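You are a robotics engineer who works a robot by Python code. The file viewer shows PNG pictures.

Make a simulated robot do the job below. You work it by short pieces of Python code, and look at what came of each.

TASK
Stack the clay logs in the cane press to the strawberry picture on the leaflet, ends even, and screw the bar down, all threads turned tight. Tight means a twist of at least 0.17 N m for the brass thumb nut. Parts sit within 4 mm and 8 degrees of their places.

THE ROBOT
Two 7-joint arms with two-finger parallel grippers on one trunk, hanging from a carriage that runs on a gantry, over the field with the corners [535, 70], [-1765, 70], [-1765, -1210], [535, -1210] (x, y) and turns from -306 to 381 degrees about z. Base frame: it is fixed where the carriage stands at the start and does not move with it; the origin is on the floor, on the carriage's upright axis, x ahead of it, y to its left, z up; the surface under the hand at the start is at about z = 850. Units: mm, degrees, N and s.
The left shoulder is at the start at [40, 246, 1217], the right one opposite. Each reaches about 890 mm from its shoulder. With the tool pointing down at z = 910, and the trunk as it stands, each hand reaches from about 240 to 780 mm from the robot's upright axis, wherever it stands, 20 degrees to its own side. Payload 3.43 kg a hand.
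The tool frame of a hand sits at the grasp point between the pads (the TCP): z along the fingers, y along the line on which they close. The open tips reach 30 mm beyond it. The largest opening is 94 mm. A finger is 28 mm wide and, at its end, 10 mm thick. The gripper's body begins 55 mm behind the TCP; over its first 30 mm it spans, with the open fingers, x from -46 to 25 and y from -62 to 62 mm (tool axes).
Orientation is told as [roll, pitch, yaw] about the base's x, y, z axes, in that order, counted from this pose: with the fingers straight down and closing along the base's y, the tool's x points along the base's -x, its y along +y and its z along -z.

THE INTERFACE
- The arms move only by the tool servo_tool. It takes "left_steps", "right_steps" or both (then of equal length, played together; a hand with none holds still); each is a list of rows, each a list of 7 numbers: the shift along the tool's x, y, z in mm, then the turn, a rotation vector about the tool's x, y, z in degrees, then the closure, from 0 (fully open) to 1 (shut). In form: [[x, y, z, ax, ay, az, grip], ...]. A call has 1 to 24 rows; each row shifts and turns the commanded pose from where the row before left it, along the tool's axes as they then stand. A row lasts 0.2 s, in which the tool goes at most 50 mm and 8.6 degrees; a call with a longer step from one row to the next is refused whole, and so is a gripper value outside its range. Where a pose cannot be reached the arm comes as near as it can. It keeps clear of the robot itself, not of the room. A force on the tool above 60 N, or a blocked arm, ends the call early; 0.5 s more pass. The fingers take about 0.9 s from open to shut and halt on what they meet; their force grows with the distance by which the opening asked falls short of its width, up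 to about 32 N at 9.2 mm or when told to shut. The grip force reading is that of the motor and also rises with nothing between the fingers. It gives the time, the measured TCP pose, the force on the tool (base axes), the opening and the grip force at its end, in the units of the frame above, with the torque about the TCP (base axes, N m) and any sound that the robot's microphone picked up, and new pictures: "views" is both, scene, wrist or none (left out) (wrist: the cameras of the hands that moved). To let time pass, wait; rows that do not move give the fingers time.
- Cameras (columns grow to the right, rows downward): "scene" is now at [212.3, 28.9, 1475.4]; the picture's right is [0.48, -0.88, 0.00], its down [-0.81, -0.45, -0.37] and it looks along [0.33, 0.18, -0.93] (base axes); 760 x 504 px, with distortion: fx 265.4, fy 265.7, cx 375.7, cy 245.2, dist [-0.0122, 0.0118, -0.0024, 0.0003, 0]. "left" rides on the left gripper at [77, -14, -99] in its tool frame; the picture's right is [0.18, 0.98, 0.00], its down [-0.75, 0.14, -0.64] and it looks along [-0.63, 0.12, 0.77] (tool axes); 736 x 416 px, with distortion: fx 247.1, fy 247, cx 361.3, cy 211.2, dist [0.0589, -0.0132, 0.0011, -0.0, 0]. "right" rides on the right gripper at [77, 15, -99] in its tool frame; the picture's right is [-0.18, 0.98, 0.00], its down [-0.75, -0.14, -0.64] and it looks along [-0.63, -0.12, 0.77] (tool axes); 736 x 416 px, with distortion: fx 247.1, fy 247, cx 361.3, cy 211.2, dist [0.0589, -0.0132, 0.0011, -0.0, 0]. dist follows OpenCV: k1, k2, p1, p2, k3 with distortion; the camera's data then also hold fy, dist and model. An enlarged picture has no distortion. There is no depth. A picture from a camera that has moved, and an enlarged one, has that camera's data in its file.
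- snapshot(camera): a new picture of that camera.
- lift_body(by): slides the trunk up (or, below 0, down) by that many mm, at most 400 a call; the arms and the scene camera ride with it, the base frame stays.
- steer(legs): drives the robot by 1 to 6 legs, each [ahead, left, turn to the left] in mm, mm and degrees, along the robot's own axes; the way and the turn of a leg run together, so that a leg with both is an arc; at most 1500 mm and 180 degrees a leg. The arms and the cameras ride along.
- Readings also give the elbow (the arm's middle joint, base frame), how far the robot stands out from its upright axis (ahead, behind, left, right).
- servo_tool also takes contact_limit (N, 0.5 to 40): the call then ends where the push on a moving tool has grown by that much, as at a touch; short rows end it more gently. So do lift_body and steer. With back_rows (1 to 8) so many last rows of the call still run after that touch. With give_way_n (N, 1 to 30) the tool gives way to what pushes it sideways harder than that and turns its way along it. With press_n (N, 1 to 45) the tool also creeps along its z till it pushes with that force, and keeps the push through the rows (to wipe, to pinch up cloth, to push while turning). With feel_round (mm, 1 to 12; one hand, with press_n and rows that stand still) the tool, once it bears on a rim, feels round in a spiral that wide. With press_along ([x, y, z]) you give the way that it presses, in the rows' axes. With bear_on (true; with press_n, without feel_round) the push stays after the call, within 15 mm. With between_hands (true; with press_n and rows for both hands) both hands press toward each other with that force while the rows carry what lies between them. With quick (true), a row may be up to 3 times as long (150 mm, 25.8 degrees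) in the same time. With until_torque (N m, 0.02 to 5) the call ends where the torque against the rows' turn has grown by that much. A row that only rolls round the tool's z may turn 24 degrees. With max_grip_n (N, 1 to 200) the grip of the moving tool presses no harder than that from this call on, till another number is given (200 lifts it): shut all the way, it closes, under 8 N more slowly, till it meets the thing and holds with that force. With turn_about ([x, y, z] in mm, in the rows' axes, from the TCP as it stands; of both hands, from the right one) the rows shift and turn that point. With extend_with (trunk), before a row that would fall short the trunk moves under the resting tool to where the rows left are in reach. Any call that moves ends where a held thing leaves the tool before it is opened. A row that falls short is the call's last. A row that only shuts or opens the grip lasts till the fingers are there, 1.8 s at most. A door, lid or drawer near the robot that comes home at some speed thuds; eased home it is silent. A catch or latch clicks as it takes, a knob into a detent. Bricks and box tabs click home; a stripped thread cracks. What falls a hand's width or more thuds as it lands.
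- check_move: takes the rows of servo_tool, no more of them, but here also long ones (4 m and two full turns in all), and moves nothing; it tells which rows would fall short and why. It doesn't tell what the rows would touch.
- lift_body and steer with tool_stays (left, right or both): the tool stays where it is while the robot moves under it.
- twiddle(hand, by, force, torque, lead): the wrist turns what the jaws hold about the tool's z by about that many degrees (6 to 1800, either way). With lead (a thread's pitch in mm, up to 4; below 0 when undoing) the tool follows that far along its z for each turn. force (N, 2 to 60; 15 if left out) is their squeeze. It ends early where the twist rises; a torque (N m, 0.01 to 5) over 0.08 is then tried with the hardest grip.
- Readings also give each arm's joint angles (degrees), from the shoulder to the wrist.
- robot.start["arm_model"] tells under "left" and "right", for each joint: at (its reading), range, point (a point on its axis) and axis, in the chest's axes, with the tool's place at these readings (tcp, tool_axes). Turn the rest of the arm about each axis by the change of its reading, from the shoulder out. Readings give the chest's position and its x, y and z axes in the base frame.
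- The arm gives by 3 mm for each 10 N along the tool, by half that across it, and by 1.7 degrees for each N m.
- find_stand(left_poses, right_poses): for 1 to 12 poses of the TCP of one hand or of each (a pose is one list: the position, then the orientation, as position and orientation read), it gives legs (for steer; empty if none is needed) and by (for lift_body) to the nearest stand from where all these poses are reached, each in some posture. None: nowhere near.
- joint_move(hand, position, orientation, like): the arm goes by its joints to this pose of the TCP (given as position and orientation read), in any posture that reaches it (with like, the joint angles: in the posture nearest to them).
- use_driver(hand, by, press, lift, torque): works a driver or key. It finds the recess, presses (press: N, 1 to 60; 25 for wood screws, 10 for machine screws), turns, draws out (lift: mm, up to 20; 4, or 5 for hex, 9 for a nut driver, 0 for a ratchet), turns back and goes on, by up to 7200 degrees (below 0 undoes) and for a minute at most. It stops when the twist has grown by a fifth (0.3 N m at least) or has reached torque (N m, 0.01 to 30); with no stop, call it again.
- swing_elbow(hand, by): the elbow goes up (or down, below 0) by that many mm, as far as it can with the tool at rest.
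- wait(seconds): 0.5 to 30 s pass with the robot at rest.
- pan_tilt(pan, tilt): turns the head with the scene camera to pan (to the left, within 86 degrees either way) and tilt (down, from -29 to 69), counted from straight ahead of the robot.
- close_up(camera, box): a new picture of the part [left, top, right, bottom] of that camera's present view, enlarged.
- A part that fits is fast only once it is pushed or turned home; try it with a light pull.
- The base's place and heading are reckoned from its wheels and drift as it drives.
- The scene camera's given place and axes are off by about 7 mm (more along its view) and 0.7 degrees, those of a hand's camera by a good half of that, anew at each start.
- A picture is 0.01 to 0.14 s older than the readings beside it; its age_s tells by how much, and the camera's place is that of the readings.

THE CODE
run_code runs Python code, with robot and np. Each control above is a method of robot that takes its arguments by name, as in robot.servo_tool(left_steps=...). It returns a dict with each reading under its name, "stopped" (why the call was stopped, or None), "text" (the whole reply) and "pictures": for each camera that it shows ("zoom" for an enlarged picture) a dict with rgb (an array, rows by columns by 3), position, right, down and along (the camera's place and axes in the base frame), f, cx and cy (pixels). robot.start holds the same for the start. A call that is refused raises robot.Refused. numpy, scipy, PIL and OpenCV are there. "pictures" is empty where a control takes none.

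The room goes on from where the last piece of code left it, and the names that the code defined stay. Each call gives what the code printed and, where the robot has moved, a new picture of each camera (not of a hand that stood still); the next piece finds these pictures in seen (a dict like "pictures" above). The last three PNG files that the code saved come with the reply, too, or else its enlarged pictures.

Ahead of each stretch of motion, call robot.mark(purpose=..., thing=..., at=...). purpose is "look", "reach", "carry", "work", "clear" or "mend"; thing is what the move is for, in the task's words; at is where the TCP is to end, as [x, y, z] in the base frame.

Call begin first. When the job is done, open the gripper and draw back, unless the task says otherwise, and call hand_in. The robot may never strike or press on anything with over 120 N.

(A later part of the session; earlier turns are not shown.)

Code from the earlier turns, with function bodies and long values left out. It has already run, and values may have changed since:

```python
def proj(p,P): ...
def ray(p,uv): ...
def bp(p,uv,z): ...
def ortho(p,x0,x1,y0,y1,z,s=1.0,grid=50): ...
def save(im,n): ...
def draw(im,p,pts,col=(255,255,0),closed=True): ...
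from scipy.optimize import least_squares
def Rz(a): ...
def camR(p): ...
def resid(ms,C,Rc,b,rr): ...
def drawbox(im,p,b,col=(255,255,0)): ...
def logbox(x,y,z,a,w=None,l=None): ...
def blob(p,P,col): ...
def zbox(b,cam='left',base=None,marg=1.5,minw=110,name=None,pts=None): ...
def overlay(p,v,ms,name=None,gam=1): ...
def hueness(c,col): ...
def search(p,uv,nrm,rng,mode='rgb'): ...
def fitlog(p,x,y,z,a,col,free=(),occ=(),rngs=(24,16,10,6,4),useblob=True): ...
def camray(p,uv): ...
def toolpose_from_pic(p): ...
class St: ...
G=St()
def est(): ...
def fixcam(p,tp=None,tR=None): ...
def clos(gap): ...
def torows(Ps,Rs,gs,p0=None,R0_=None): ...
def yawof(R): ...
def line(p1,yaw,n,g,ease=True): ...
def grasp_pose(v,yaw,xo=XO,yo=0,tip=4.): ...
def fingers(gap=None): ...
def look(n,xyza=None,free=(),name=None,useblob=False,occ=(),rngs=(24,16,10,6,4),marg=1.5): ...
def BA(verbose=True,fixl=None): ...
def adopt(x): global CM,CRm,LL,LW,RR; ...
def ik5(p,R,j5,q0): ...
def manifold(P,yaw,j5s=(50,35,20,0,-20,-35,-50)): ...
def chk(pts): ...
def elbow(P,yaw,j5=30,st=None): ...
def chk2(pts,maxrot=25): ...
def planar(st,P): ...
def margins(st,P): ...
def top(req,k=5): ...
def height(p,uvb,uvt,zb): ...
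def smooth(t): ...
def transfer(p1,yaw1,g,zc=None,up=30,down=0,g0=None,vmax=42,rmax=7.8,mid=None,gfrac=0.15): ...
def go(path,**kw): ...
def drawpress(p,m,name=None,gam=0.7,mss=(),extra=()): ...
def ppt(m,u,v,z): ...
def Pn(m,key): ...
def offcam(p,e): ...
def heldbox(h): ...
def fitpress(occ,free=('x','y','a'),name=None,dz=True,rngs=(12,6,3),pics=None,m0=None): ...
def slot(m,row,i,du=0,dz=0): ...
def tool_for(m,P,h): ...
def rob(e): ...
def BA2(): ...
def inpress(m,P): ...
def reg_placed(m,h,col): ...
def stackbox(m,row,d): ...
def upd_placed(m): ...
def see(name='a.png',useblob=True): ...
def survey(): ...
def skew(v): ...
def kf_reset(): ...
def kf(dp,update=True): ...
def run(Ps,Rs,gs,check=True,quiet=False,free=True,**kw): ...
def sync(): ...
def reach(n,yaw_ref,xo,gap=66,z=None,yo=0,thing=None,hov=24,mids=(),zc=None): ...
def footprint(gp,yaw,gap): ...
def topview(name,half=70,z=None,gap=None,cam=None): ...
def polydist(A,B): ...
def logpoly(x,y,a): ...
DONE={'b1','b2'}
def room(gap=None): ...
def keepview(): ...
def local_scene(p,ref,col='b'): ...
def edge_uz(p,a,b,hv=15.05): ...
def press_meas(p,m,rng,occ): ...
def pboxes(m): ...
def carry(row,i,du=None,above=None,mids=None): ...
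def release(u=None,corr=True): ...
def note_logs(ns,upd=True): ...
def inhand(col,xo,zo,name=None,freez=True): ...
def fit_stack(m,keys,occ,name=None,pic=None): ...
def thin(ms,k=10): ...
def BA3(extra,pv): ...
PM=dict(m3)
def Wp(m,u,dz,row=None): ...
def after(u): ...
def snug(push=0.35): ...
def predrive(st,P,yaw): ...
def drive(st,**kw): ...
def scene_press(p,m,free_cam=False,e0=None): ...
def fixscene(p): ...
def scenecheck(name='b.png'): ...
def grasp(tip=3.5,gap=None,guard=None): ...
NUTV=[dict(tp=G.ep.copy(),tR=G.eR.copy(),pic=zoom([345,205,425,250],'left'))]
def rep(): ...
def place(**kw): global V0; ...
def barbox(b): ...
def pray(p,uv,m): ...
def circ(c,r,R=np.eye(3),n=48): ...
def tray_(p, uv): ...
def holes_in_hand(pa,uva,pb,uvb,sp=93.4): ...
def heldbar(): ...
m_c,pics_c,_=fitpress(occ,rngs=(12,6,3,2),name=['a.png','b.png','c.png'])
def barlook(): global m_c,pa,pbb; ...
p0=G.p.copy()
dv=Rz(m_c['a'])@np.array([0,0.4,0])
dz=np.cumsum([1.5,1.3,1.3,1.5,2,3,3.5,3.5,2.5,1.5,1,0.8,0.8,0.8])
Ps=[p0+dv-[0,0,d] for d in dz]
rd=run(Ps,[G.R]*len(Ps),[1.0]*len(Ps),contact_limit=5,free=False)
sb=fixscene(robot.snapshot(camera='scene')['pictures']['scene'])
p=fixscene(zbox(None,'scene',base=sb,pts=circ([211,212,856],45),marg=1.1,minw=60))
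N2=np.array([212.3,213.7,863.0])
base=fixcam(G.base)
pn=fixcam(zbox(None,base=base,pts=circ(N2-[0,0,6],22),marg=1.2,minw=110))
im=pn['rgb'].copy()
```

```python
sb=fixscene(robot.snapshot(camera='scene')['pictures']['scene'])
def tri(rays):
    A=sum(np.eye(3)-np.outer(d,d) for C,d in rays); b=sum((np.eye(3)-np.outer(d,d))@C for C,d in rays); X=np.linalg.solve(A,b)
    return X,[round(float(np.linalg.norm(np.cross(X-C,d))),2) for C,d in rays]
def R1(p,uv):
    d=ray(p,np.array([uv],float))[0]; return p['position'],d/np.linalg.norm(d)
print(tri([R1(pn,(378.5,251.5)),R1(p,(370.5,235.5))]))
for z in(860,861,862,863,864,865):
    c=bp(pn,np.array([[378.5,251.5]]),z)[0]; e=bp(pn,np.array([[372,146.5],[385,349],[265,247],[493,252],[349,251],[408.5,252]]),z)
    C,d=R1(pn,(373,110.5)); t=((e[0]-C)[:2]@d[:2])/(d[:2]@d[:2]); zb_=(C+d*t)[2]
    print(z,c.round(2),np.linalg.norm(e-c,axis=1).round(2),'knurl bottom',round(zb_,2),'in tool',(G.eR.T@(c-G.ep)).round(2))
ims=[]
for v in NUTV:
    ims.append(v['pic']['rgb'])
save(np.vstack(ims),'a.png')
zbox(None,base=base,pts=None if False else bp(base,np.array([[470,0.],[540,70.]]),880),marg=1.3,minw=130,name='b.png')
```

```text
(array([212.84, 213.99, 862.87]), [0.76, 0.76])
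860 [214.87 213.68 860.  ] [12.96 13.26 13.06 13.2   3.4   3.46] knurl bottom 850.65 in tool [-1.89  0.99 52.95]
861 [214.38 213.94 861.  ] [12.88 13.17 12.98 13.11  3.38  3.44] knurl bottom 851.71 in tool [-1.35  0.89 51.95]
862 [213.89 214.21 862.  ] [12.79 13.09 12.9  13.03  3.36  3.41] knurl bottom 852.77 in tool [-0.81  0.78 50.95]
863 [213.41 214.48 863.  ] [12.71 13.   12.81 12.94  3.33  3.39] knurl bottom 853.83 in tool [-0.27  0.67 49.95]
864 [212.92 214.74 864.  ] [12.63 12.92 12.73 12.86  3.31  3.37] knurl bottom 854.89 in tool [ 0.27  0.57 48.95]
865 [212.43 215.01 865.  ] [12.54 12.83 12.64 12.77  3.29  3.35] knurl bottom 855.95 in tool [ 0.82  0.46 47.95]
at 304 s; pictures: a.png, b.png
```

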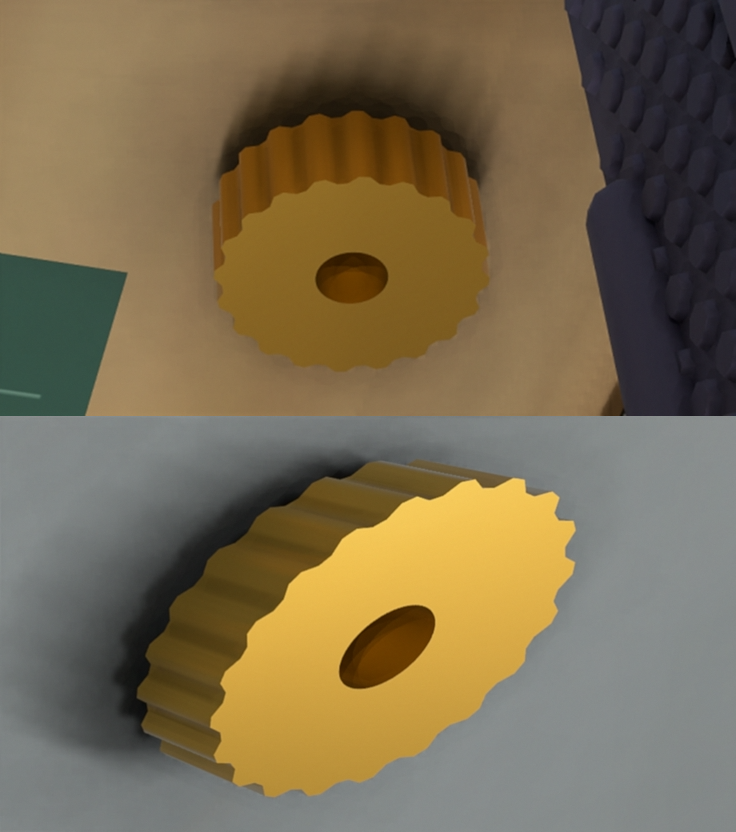

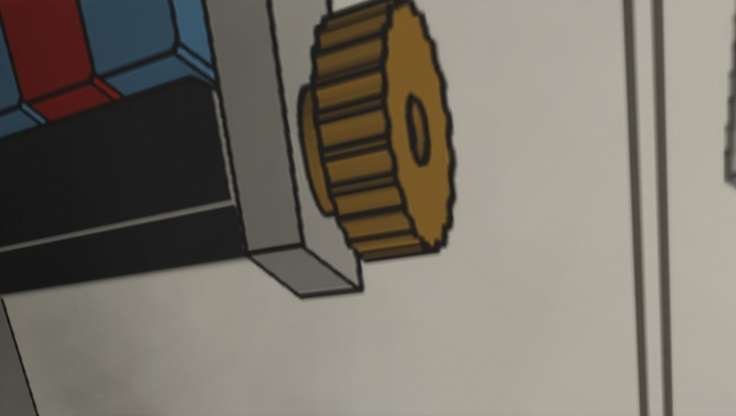

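```python
N2=np.array([213.4,214.5,862.9])
P1=np.array([213.3,214.3,883.4])
robot.mark(purpose="reach",thing="brass thumb nut",at=[float(a) for a in P1])
Ps,Rs,gs=line(P1,-40,4,clos(35))
rd=run(Ps,Rs,gs,contact_limit=6)
def nutpic(c,name='a.png'):
    base=fixcam(G.base); pn=fixcam(zbox(None,base=base,pts=circ(np.array(c)-[0,0,4],20),marg=1.1,minw=110))
    im=pn['rgb'].copy(); draw(im,pn,circ(c,12.9,G.eR),(255,0,255)); draw(im,pn,circ(c,3.35,G.eR),(255,0,255)); save(im,name); return pn
def fitnut(pn,c):
    """top face centre from hole outline; returns the centre pixel"""
    c=np.array(c,float)
    for rng in(16,8,4):
        P=circ(c,3.35,G.eR,40); uv=proj(pn,P); n=uv-proj(pn,c[None]); n/=np.linalg.norm(n,axis=1,keepdims=True)
        q,g=search(pn,uv,n,rng); X=bp(pn,q[g],c[2])
        s=least_squares(lambda x:np.linalg.norm(X[:,:2]-x[:2],axis=1)-x[2],[c[0],c[1],3.35],loss='cauchy',f_scale=0.08); c[:2]=s.x[:2]
    return c,s.x[2],float(np.median(np.abs(s.fun)))
pn=nutpic(N2); c,r,e=fitnut(pn,N2); h=G.eR.T@(c-G.ep); print(c,r,e,'in tool',h)
if not rd['stopped'] and abs(h[0])<0.7 and abs(h[1])<2 and abs(G.ep[2]-883.2)<1.3:
    rd=run([G.p],[G.R],[1.0],max_grip_n=18,free=False)
    pn=nutpic(c,'b.png'); c,r,e=fitnut(pn,c); h=G.eR.T@(c-G.ep); print(c,r,e,'in tool',h)
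```

```text
t 305.5 cmd [213.3 214.3 883.4] est-cmd [ 0.  -0.9 -0.9] rot [-0.1  -0.11  0.12] F [0.0, 0.0, -0.7] gap 35.1 0.1 q [64.2, 51.6, -109.0, 77.0, -48.2, -7.2, 27.3]
[213.42 213.32 862.9 ] 3.3711349818255614 0.006181389891042777 in tool [-0.07  0.03 19.61]
t 307.0 cmd [213.3 214.  883. ] est-cmd [-0.2 -0.9 -0.3] rot [-0.03 -0.01  0.1 ] F [-0.9, 0.4, 0.1] gap 24.1 19.1 q [64.2, 51.7, -108.9, 77.1, -48.3, -7.2, 27.3]
[213.34 212.75 862.9 ] 3.3762590036292734 0.008409670405650216 in tool [-0.36 -0.13 19.8 ]
at 307 s; pictures: scene, left, a.png, b.png
```

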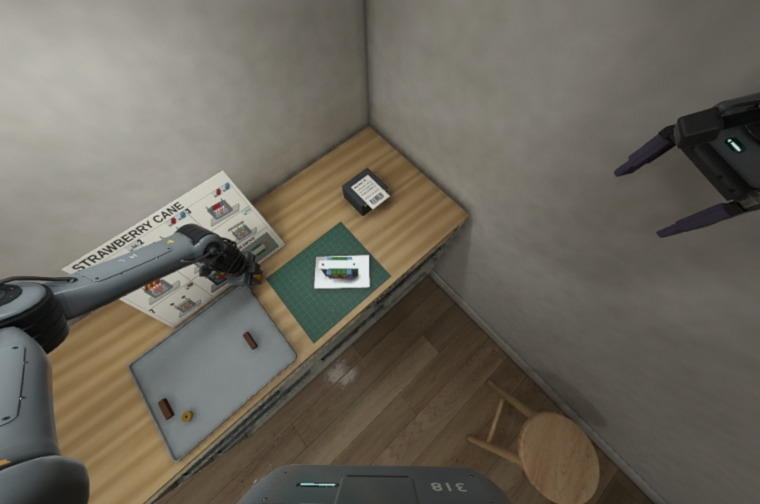

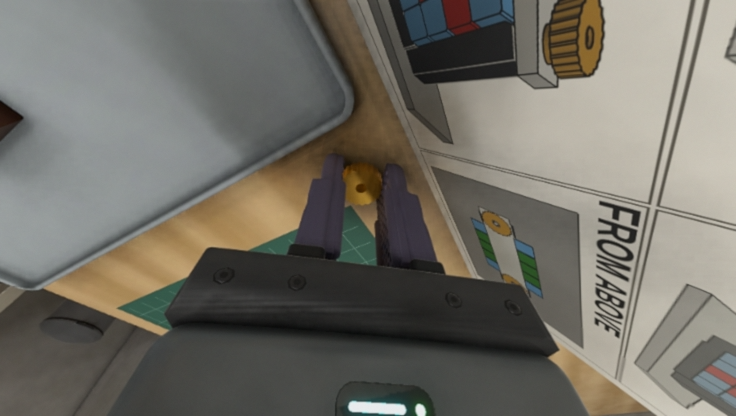

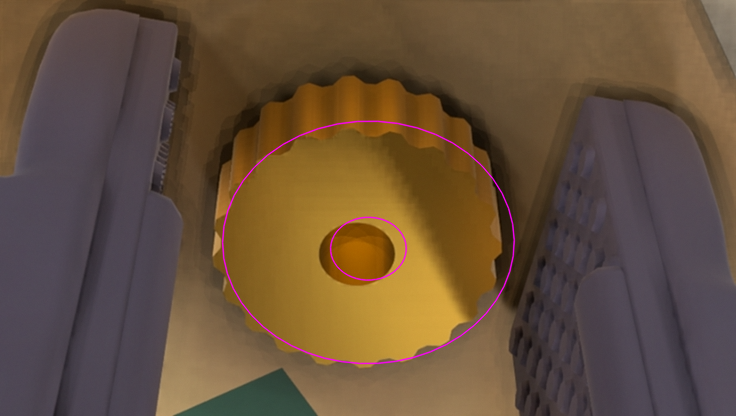

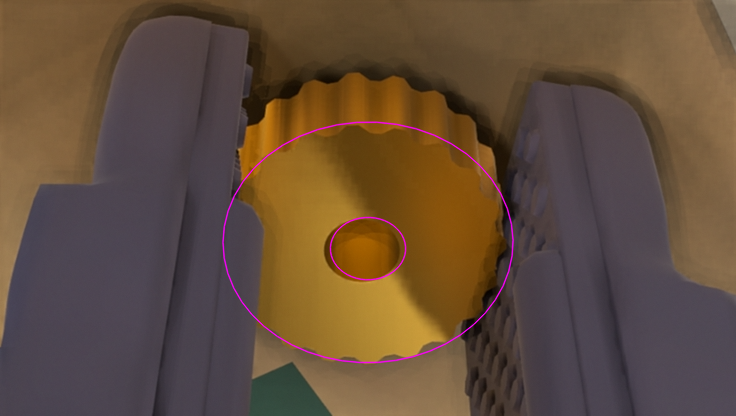

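```python
HN=h.copy(); NH=13.4
PM.update(x=436.1,y=42.6,a=-40.1)
P1=ppt(PM,46.6,0,1000.); G.thing="brass thumb nut"
robot.mark(purpose="carry",thing=G.thing,at=[float(P1[0]),float(P1[1]),988.])
go(transfer(P1,-40,1.0,up=50,down=16,mid=[[330,122,1012]],vmax=40))
def barat(m): return (ppt(m,0,0,m['zb']+61.6+4),Rz(m['a']),np.array([61.,14.,4.5]))
def nutlook(su,names=('a.png','b.png')):
    global m_c,HN
    c=G.ep+G.eR@HN; pn=nutpic(c,'c.png'); c,r,e=fitnut(pn,c); HN=G.eR.T@(c-G.ep)
    occ=fingers()+[barat(PM),(c-[0,0,7],G.eR,np.array([14,14,8.]))]+[(ppt(PM,s*46.6,0,PM['zb']+77),Rz(PM['a']),np.array([14,14,8.])) for s in DONE]
    m_c,pics_c,_=fitpress(occ,rngs=(12,6,3,2),name=list(names))
    q=inpress(m_c,G.ep+G.eR@(HN+[0,0,NH])); print('in hand',HN.round(2),'r',round(r,2),'nut bottom rel. stud tip',(q-[su*46.6,0,82.2]).round(2))
    return q-[su*46.6,0,82.2]
DONE=[]
d=nutlook(1)
```

```text
t 309.8 cmd [ 471.7   12.6 1000. ] est-cmd [-0.3  0.9  0.6] rot [-0.03  0.01  0.06] F [-0.8, -0.2, 0.1] gap 24.1 19.2 q [75.5, 17.9, -104.1, 85.1, -70.3, -12.1, 68.6]
press {'x': 435.57, 'y': 42.3, 'a': -40.08} dz 1.28 res 0.042 118
in hand [-0.42 -0.13 19.8 ] r 3.38 nut bottom rel. stud tip [-0.16  0.89 11.28]
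at 310 s; pictures: scene, left, c.png, a.png, b.png
```

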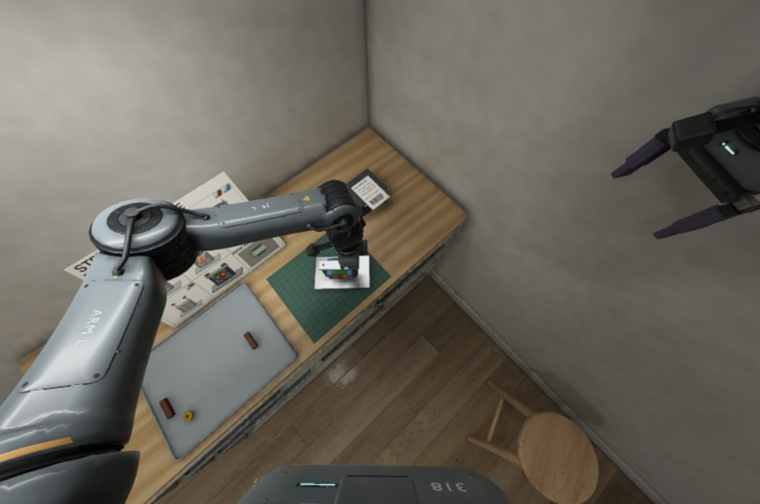

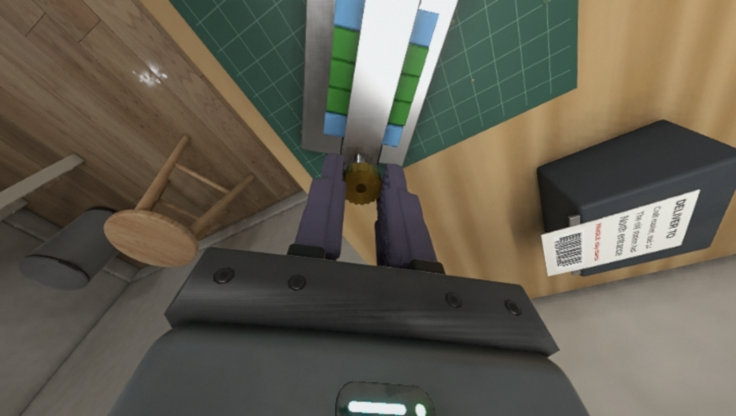

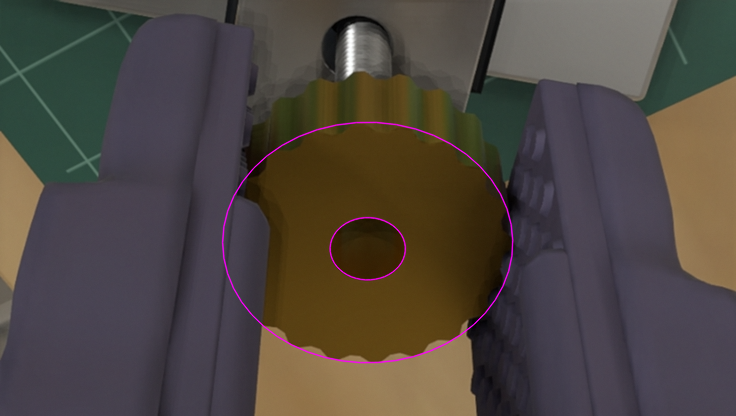

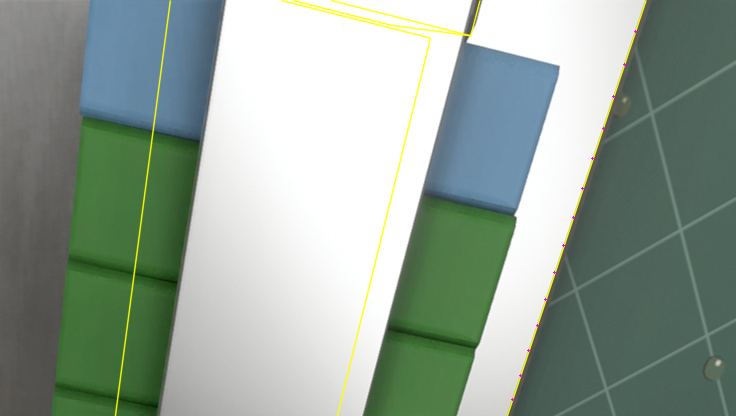

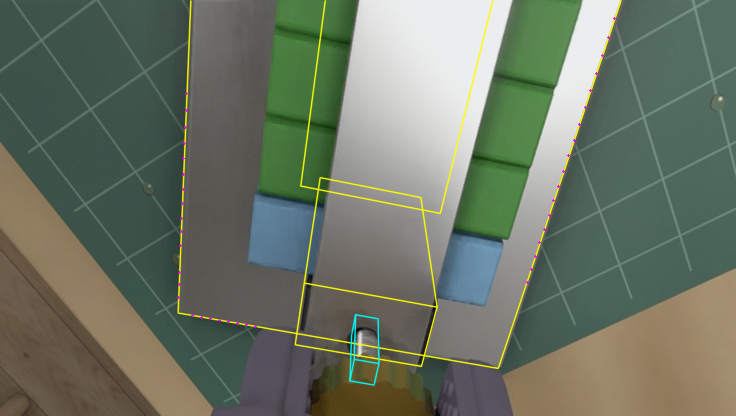

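```python
def studpic(m,su,name='a.png'):
    base=fixcam(G.base); c=ppt(m,su*46.6,0,m['zb']+69.6)
    ps=fixcam(zbox(None,base=base,pts=circ(c,14),marg=1.1,minw=100))
    im=ps['rgb'].copy()
    draw(im,ps,circ(c,4.0),(255,255,0)); 
    C=ps['position']; n=np.cross(c-C,[0,0,1.]); n/=np.linalg.norm(n)
    for s in(-1,1): draw(im,ps,[c+s*3*n,c+s*3*n+[0,0,11.6]],(0,255,255),False)
    drawbox(im,ps,(ppt(m,0,0,m['zb']+65.6),Rz(m['a']),np.array([60,13,4.])))
    save(np.vstack([im,ps['rgb']]),name); return ps
ps=studpic(m_c,1)
```

```text
at 310 s; pictures: a.png
```

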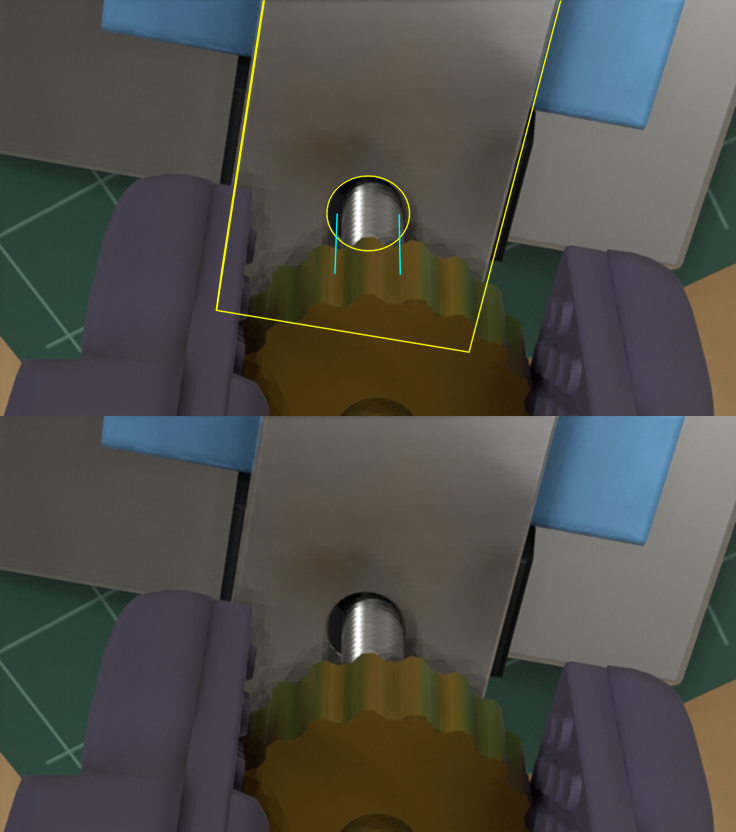

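```python
p0=G.p.copy(); dv=Rz(m_c['a'])@np.array([0.1,-0.25,0])
dz=np.cumsum([3,3.5,2.5,1.5,1,1,1,1,1,1,1]); print(dz[-1])
Ps=[p0+dv-[0,0,d] for d in dz]
robot.mark(purpose="carry",thing=G.thing,at=[float(a) for a in p0+dv-[0,0,13]])
rd=run(Ps,[G.R]*len(Ps),[1.0]*len(Ps),contact_limit=4,free=False)
print(rd['text'][:200], rd['text'][-600:])
d=nutlook(1,names=())
```

```text
17.5
t 312.4 cmd [471.6  12.6 982.8] est-cmd [0.  1.1 0.7] rot [ 0.04 -0.03  0.03] F [-0.9, 0.0, -0.2] gap 24.1 18.2 q [74.0, 17.4, -104.8, 83.2, -68.6, -12.9, 67.3]
clock: 312.4
left_position: [471.0, 13.3, 983.8]
left_orientation: [0.0, 0.0, -40.0]
left_ft_force: [-0.9, 0.0, -0.2]
left_moment: [-0.02, -0.01, 0.03]
left_finger_gap: 24.1
left_finger_force: 18.2
le .5]
right_orientation: [-0.1, 0.1, -27.0]
right_ft_force: [-0.3, -0.4, -0.1]
right_moment: [0.01, 0.02, 0.01]
right_finger_gap: 94.1
right_finger_force: 0.1
right_joint angles: [157.9, 49.9, -147.6, 108.1, -81.2, 36.1, -155.0]
right_elbow: [691.5, -596.2, 1659.7]
left joints allow a turn about the tool's z of: [260.0, -110.0]
trunk travel left (down, up): [-768.0, 13.0]
robot x, y, heading: [218.6, -375.6, 48.3]
stands out: [534.0, 94.0, 394.0, 579.0]
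chest position: [220.6, -379.1, 1455.6]
chest axes: [[0.6668, 0.7453, 0.0], [-0.7453, 0.6668, 0.0], [0.0, 0.0, 1.0]]
head pan, tilt: [0.0, 67.9]
press {'x': 436.42, 'y': 43.23, 'a': -40.08} dz 0.86 res 0.037 116
in hand [-0.4  -0.13 19.8 ] r 3.37 nut bottom rel. stud tip [-0.26 -0.04 -5.43]
at 312 s; pictures: scene, left, c.png
```

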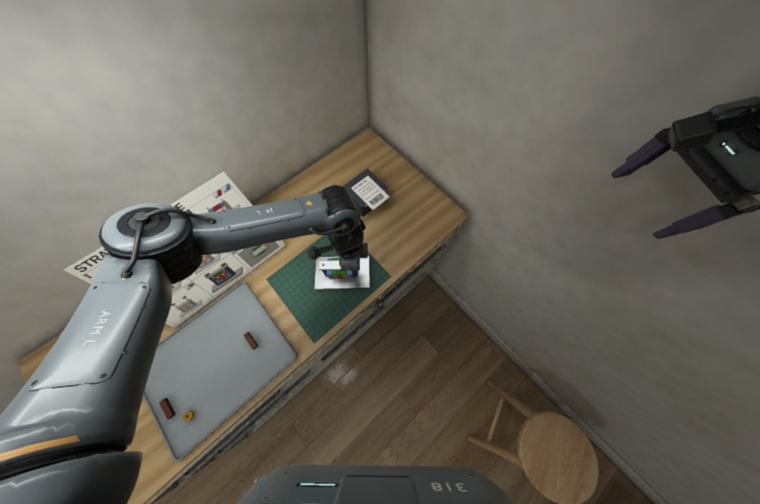

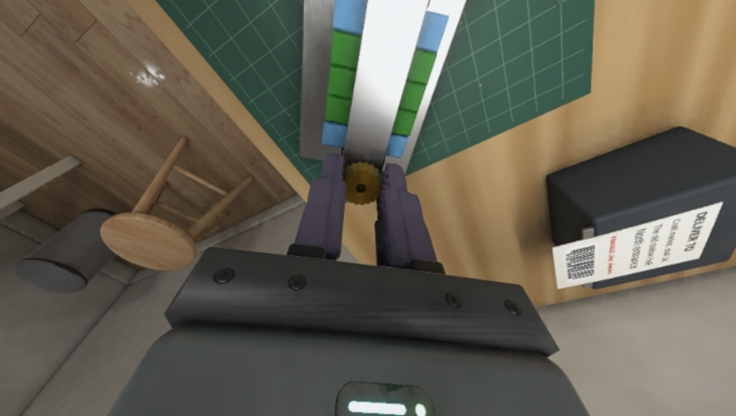

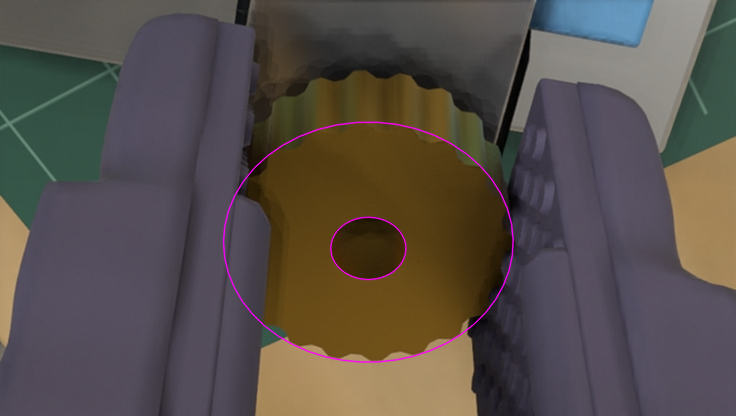

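```python
p0=G.p.copy(); dz=np.cumsum([0.9]*10)
Ps=[p0-[0,0,d] for d in dz]
rd=run(Ps,[G.R]*len(Ps),[1.0]*len(Ps),contact_limit=4,free=False)
print(rd['stopped'], rd['left_moment'], rd.get('sound'), [k for k in rd.keys()])
d=nutlook(1,names=())
```

```text
STOPPED: stopped in row 6 (left hand): the force on the tool changed by as much as was asked; the c
t 314.0 cmd [471.6  12.6 981.2] est-cmd [-0.3  1.1  0. ] rot [ 0.07 -0.07  0.01] F [-0.3, 1.5, -0.4] gap 24.1 19.1 q [73.7, 17.2, -104.9, 82.8, -68.3, -13.0, 67.0]
stopped in row 6 (left hand): the force on the tool changed by as much as was asked; the commanded pose now lies on the row's line, as far along as the tool got [-0.01, -0.02, 0.0] None ['stopped', 'text', 'clock', 'left_position', 'left_orientation', 'left_ft_force', 'left_moment', 'left_finger_gap', 'left_finger_force', 'left_joint angles', 'left_elbow', 'right_position', 'right_orientation', 'right_ft_force', 'right_moment', 'right_finger_gap', 'right_finger_force', 'right_joint angles', 'right_elbow', "left joints allow a turn about the tool's z of", 'trunk travel left (down, up)', 'robot x, y, heading', 'stands out', 'chest position', 'chest axes', 'head pan, tilt', 'stopped in row 6 (left hand)', 'pictures']
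press {'x': 435.6, 'y': 43.13, 'a': -40.22} dz 1.5 res 0.034 119
in hand [-0.32 -0.17 19.8 ] r 3.36 nut bottom rel. stud tip [-0.01  0.47 -8.31]
at 314 s; pictures: scene, c.png
```

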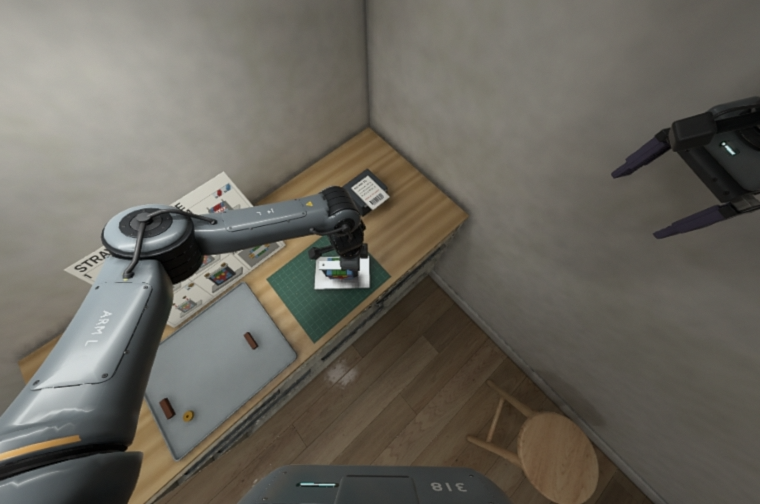

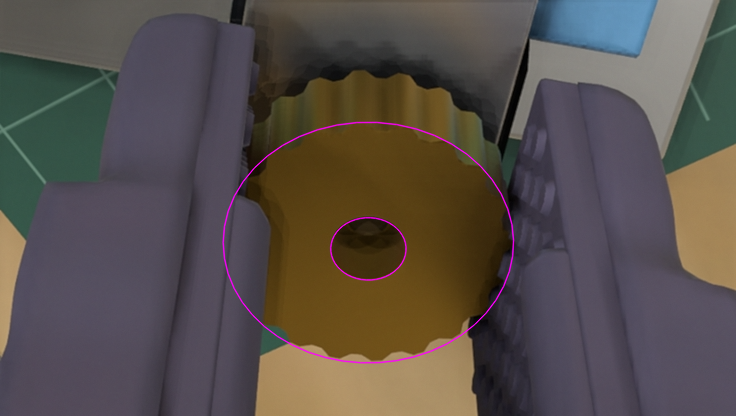

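```python
robot.mark(purpose="work",thing=G.thing,at=[float(G.p[0]),float(G.p[1]),977.])
rd=robot.twiddle(hand='left',by=720,force=15,torque=0.25,lead=1.0)
print(rd['text'])
def resync(rd):
    G.r=rd; est(); G.p,G.R=G.ep.copy(),G.eR.copy(); kf_reset(); sync(); G.g=clos(rd['left_finger_gap'])
resync(rd); print(G.ep,G.yaw)
pn=nutpic(ppt(PM,46.6,0,PM['zb']+82.2+5),'a.png'); scenecheck('b.png')
```

```text
clock: 352.2
left_position: [471.9, 13.6, 980.2]
left_orientation: [0.0, 0.5, 140.0]
left_ft_force: [0.4, 0.3, 0.1]
left_mean force: [-0.17, -0.15, 0.26]
left_moment: [0.01, 0.0, 0.02]
left_finger_gap: 38.2
left_finger_force: 0.1
left_joint angles: [80.8, 14.7, -116.5, 84.6, -60.1, -6.1, -108.0]
left_elbow: [238.4, 102.3, 1386.4]
right_position: [795.9, -319.2, 1390.5]
right_orientation: [-0.1, 0.1, -27.0]
right_ft_force: [0.1, -0.6, 0.4]
right_mean force: [0.19, 0.02, 0.02]
right_moment: [-0.02, -0.01, -0.03]
right_finger_gap: 94.1
right_finger_force: 0.1
right_joint angles: [157.9, 49.9, -147.6, 108.0, -81.2, 36.1, -155.0]
right_elbow: [691.5, -596.2, 1659.7]
trunk travel left (down, up): [-770.0, 11.0]
robot x, y, heading: [218.6, -375.6, 48.3]
stands out: [522.0, 94.0, 384.0, 579.0]
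chest position: [220.6, -379.1, 1455.2]
chest axes: [[0.6668, 0.7452, 0.0], [-0.7452, 0.6668, 0.0], [0.0, 0.0, 1.0]]
head pan, tilt: [0.0, 67.9]
fingers rolled: 720.0
strokes: 5
[472.25  12.73 979.53] 139.96747352942242
scene press [435.84  41.34 -40.08] 0.172 model 436.1 42.6 -40.1
at 352 s; pictures: scene, left, a.png, b.png
```

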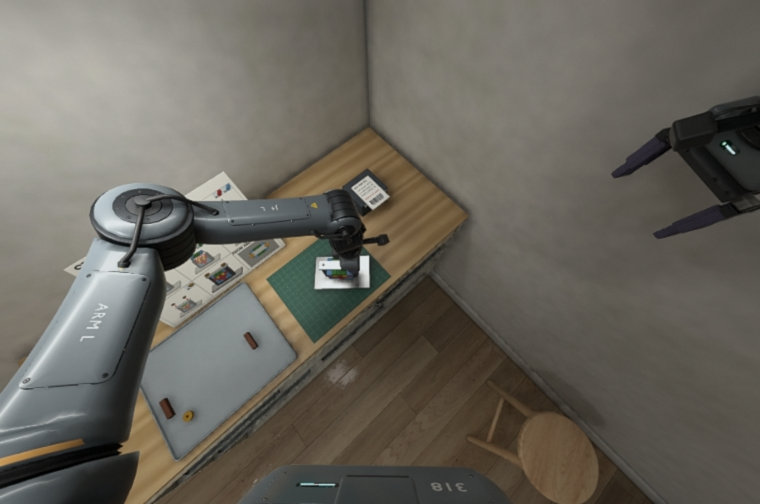

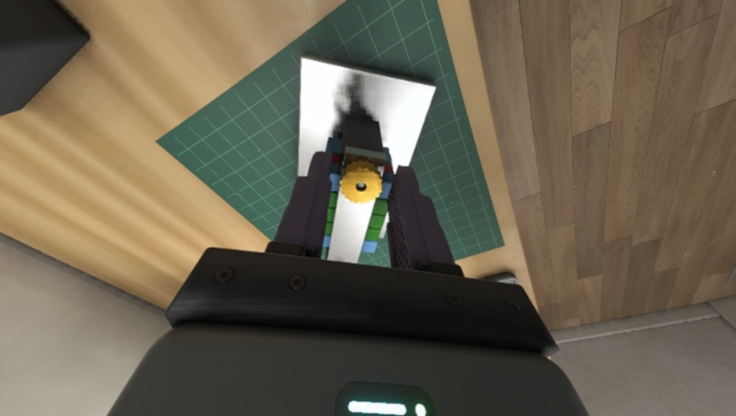

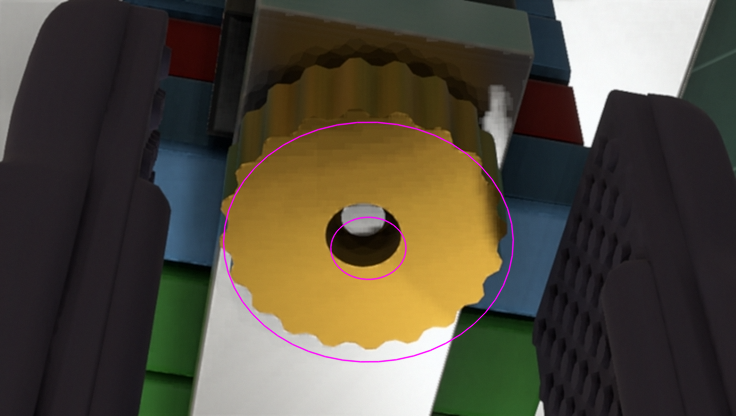

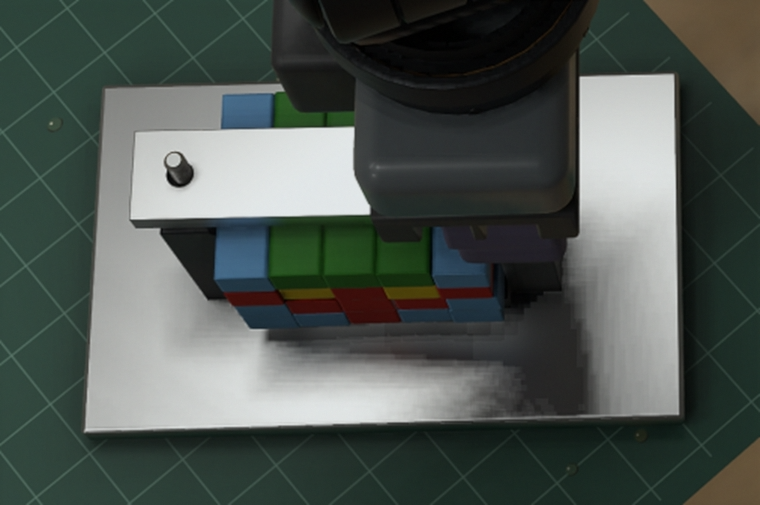

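```python
G.yaw=-220.
rd=robot.twiddle(hand='left',by=1260,force=15,torque=0.25,lead=1.0)
def brief(rd): print('\n'.join(l for l in rd['text'].split('\n') if not l.startswith(('right_','chest','stands','trunk','head','robot'))))
brief(rd); resync(rd); print(G.ep,G.yaw)
pn=nutpic(ppt(PM,46.6,0,PM['zb']+83),'a.png'); scenecheck('b.png')
```

```text
clock: 420.3
left_position: [472.7, 12.0, 975.1]
left_orientation: [0.3, 1.5, 144.0]
left_ft_force: [0.7, -0.2, -0.7]
left_mean force: [0.31, 0.06, 0.15]
left_moment: [-0.02, -0.01, 0.0]
left_finger_gap: 38.2
left_finger_force: 0.0
left_joint angles: [72.0, 18.1, -103.2, 82.2, -67.7, -13.6, -111.1]
left_elbow: [216.1, 99.7, 1349.4]
fingers rolled: 893.0
strokes: 7
stopped: the twist at the wrist rose to the torque asked for
[472.92  12.04 975.06] -215.9825802750397
scene press [435.82  41.31 -40.09] 0.174 model 436.1 42.6 -40.1
at 420 s; pictures: scene, left, a.png, b.png
```

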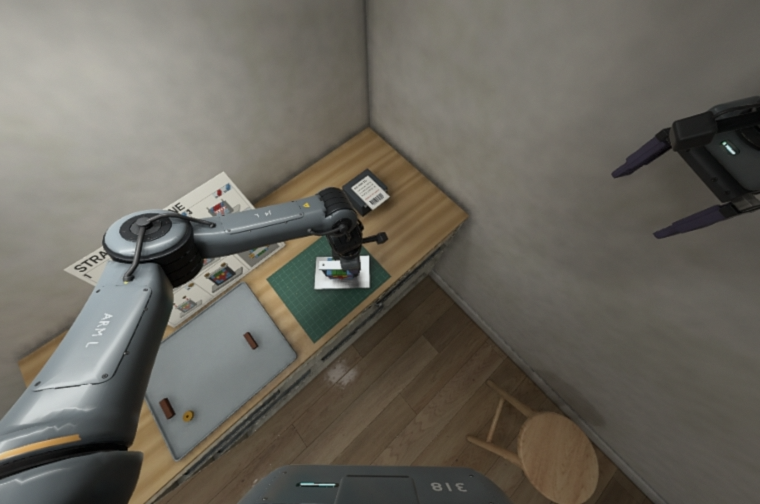

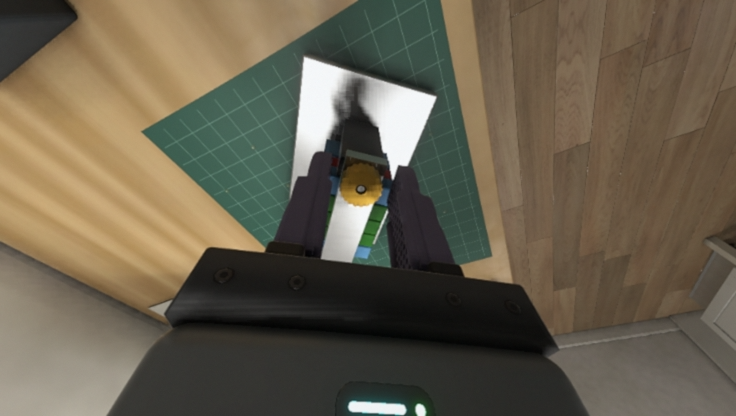

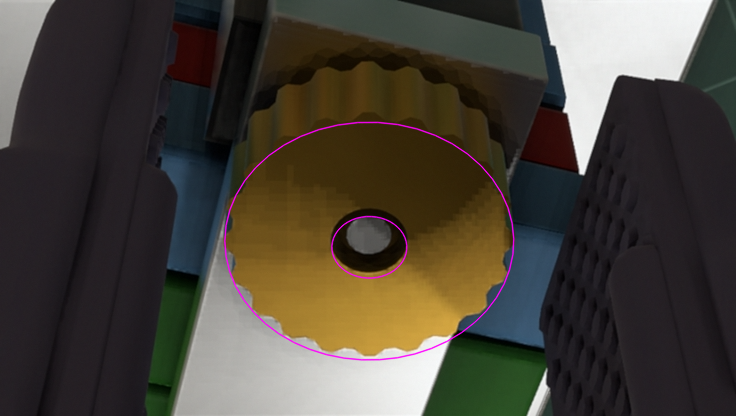

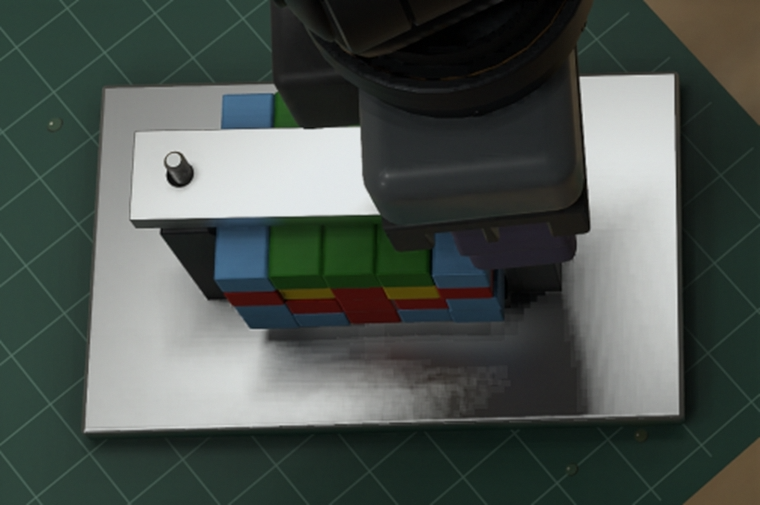

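```python
DONE=[1]
sb=fixscene(robot.snapshot(camera='scene')['pictures']['scene'])
N1=np.array([-141,1,854.5+13.4])
p1s=fixscene(zbox(None,'scene',base=sb,pts=circ(N1,70),marg=1.1,minw=60))
save(ortho(p1s,-220,-80,-50,90,N1[2],5,grid=10),'a.png')
for yw in(-40,-20,0): print(yw,chk2([(472,12,1010,-216),(150,5,1000,-130),(-141,1,925,yw),(-141,1,888,yw)]))
```

```text
-40 left hand would fall short: row 2, 3, 4, 5, 6 (row 2: joint 3, 7 at its end (1 is at the shoulder); short by 2.0 mm and 15.0 degrees; another posture 
-20 left hand would fall short: row 2, 3, 4, 5, 6 (row 2: joint 3, 7 at its end (1 is at the shoulder); short by 2.0 mm and 15.0 degrees; another posture 
0 left hand would fall short: row 2, 3, 4, 5, 6 (row 2: joint 3, 7 at its end (1 is at the shoulder); short by 2.0 mm and 15.0 degrees; another posture
at 420 s; pictures: scene, a.png
```

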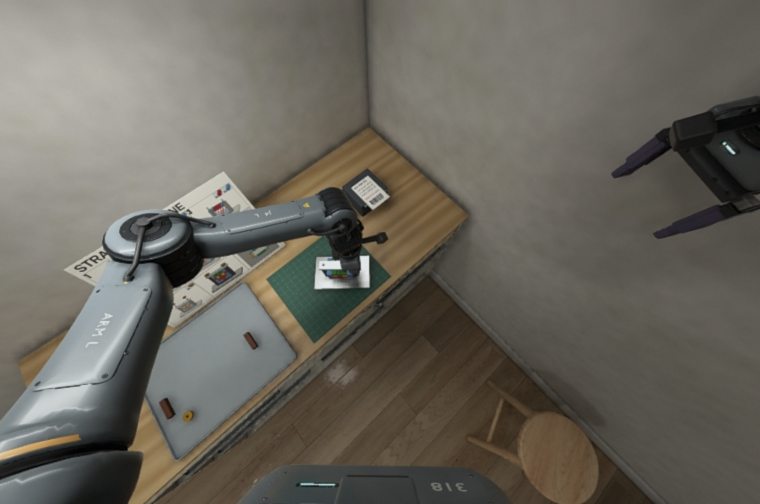

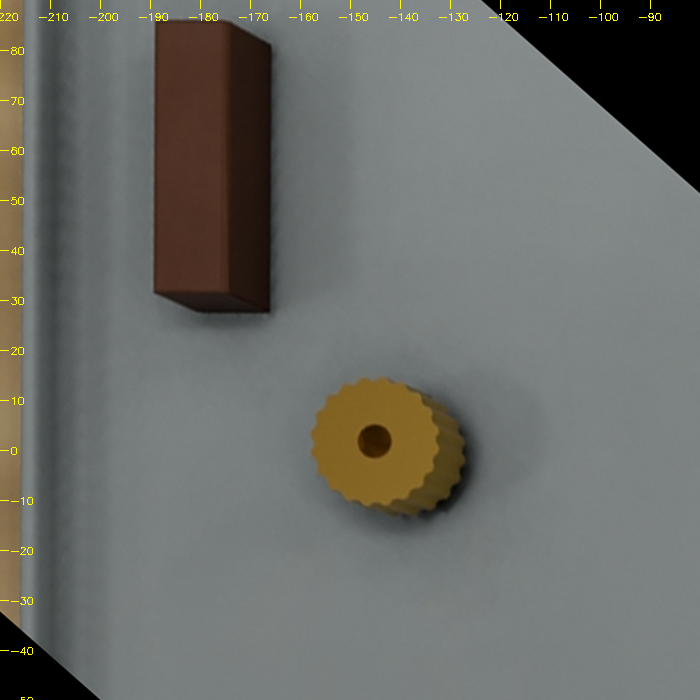

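```python
N1=np.array([-144.3,2.3,867.9])
path=transfer([N1[0],N1[1],920],-20,clos(35),up=40,down=35,mid=[[330,10,1015],[-40,4,985]],g0=G.g,gfrac=0.3,rmax=8.2)
Ps,Rs,gs,_=path; print(len(Ps),[np.round(p).tolist() for p in Ps[:6]],[round(yawof(r),1) for r in Rs[:6]])
idx=list(range(2,len(Ps)-1,3))+[len(Ps)-1]
rows=torows([Ps[i] for i in idx]+[np.r_[N1[:2],888]],[Rs[i] for i in idx]+[Rs[-1]],[gs[i] for i in idx]+[gs[-1]])
t=robot.check_move(left_steps=rows)['text']; print(t[:300])
if 'short' not in t:
    robot.mark(purpose="reach",thing="brass thumb nut",at=[float(N1[0]),float(N1[1]),888.])
    go(path)
    pn=nutpic(N1); c,r,e=fitnut(pn,N1); h=G.eR.T@(c-G.ep); print(c,r,e,'in tool',h)
    scenecheck('b.png')
```

```text
28 [[472.0, 12.0, 992.0], [452.0, 12.0, 1010.0], [428.0, 11.0, 1014.0], [403.0, 11.0, 1015.0], [379.0, 11.0, 1015.0], [355.0, 10.0, 1015.0]] [144.0, 147.0, 154.9, 162.9, 170.9, 178.8]
every row is in reach
t 426.9 cmd [-144.3    2.3  920. ] est-cmd [ 0.2  0.8 -2.5] rot [-0.37 -0.19 -0.36] F [0.1, -0.5, -0.3] gap 35.4 0.1 q [43.0, 99.7, -126.9, 111.6, -6.9, -14.1, 17.4]
Traceback (most recent call last):
  File "code133", line 10, in <module>
    pn=nutpic(N1); c,r,e=fitnut(pn,N1); h=G.eR.T@(c-G.ep); print(c,r,e,'in tool',h)
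                         ~~~~~~^^^^^^^
  File "code125", line 14, in fitnut
    q,g=search(pn,uv,n,rng); X=bp(pn,q[g],c[2])
                               ~~^^^^^^^^^^^^^^
  File "code2", line 20, in bp
    d=ray(p,uv); t=(z-p['position'][2])/d[:,2]
  File "code2", line 16, in ray
    n=cv2.undistortPointsIter(uv,K,D,None,None,(3,50,1e-9)).reshape(-1,2)
      ~~~~~~~~~~~~~~~~~~~~~~~^^^^^^^^^^^^^^^^^^^^^^^^^^^^^^
cv2.error: OpenCV(4.12.0) /io/opencv/modules/calib3d/src/undistort.dispatch.cpp:347: error: (-215:Assertion failed) CV_IS_MAT(_src) && CV_IS_MAT(_dst) && (_src->rows == 1 || _src->cols == 1) && (_dst->rows == 1 || _dst->cols == 1) && _src->cols + _src->rows - 1 == _dst->rows + _dst->cols - 1 && (CV_MAT_TYPE(_src->type) == CV_32FC2 || CV_MAT_TYPE(_src->type) == CV_64FC2) && (CV_MAT_TYPE(_dst->type) == CV_32FC2 || CV_MAT_TYPE(_dst->type) == CV_64FC2) in function 'cvUndistortPointsInternal'
at 427 s; pictures: scene, left, a.png
```

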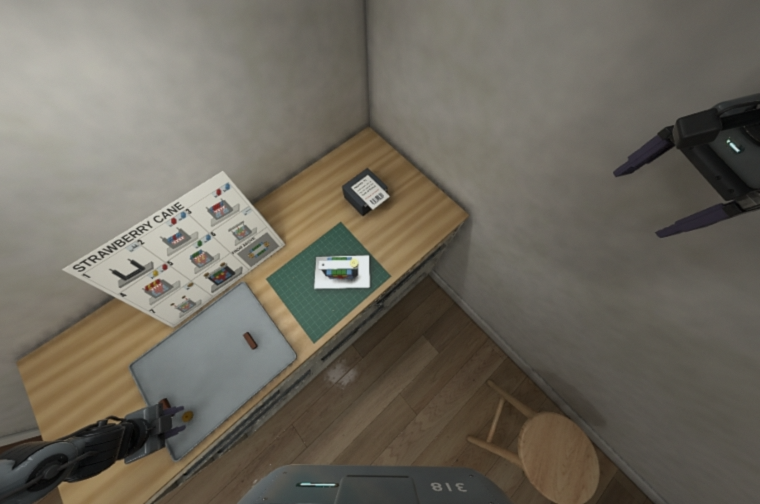

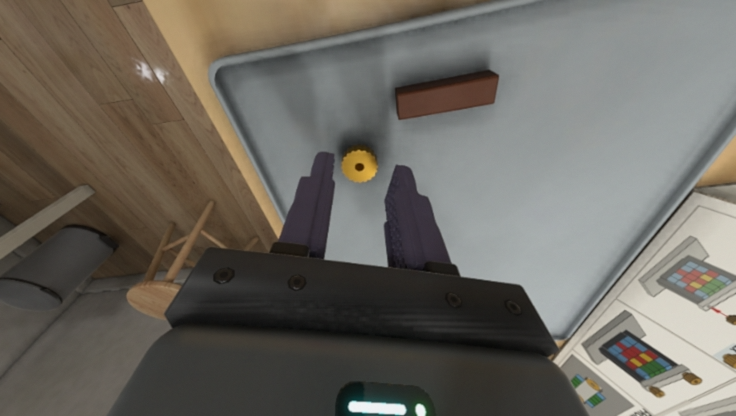

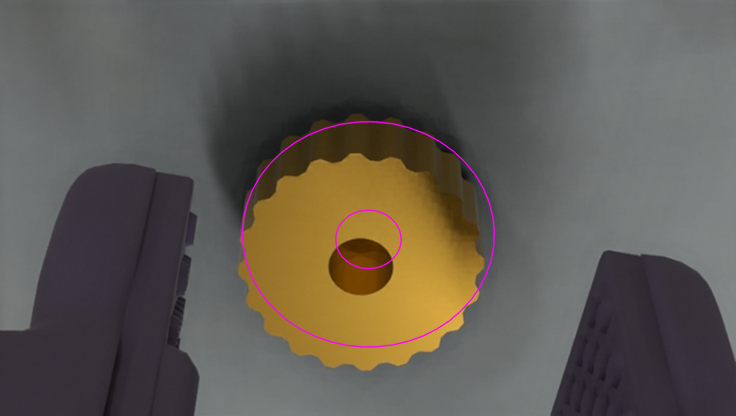

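```python
c0=bp(pn,np.array([[360.7,266.5]]),N1[2])[0]
for z in(866,867,868,869):
    c,r,e=fitnut(pn,np.r_[bp(pn,np.array([[360.7,266.5]]),z)[0]]); print(c.round(2),round(r,3),round(e,3),'in tool',(G.eR.T@(c-G.ep)).round(2))
print(G.ep,G.p)
scenecheck('b.png')
```

```text
[-140.21    0.77  866.  ] 3.387 0.004 in tool [-4.13 -0.55 51.51]
[-140.77    0.88  867.  ] 3.365 0.003 in tool [-3.57 -0.65 50.51]
[-141.34    0.99  868.  ] 3.343 0.004 in tool [-3.   -0.75 49.5 ]
[-141.9    1.1  869. ] 3.321 0.004 in tool [-2.44 -0.85 48.5 ]
[-144.06    3.06  917.48] [-144.09    2.98  918.2 ]
scene press [435.67  41.17 -40.08] 0.161 model 436.1 42.6 -40.1
at 427 s; pictures: b.png
```

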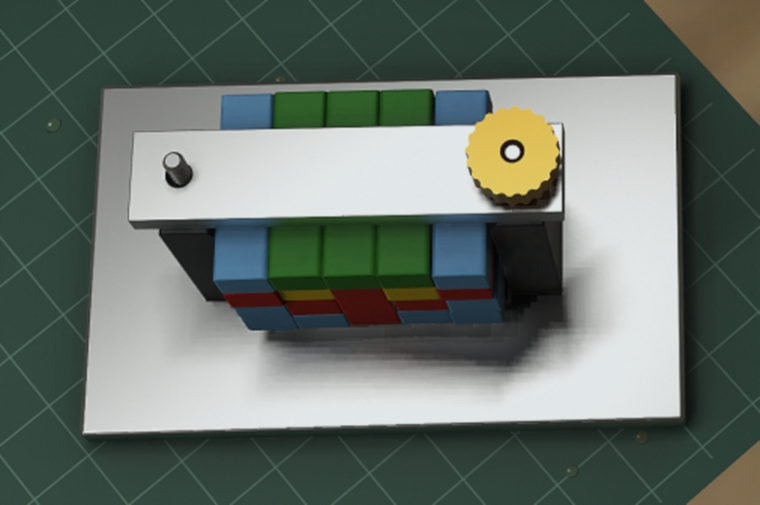

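```python
N1=np.array([-140.9,0.9,867.2])
P1=np.array([N1[0],N1[1],887.5])
robot.mark(purpose="reach",thing="brass thumb nut",at=[float(a) for a in P1])
Ps,Rs,gs=line(P1,-20,4,clos(35))
rd=run(Ps,Rs,gs,contact_limit=6); G.yaw=-20.
pn=nutpic(N1); c,r,e=fitnut(pn,N1); h=G.eR.T@(c-G.ep); print(c,r,e,'in tool',h)
if not rd['stopped'] and abs(h[0])<0.8 and abs(h[1])<2 and abs(h[2]-20)<1.4:
    rd=run([G.p],[G.R],[1.0],max_grip_n=18,free=False)
    pn=nutpic(c,'b.png'); c,r,e=fitnut(pn,c); h=G.eR.T@(c-G.ep); print(c,r,e,'in tool',h)
```

```text
t 428.5 cmd [-140.9    0.9  887.5] est-cmd [-1.6  0.6  0.3] rot [-0.16  0.14 -0.01] F [-0.3, 0.7, 0.6] gap 35.4 0.0 q [41.4, 93.0, -129.4, 107.2, -2.3, -14.9, 20.5]
[-141.85    1.12  867.2 ] 3.3870172195664843 0.0044357193108401916 in tool [-0.81 -0.05 20.59]
at 428 s; pictures: scene, left, a.png
```

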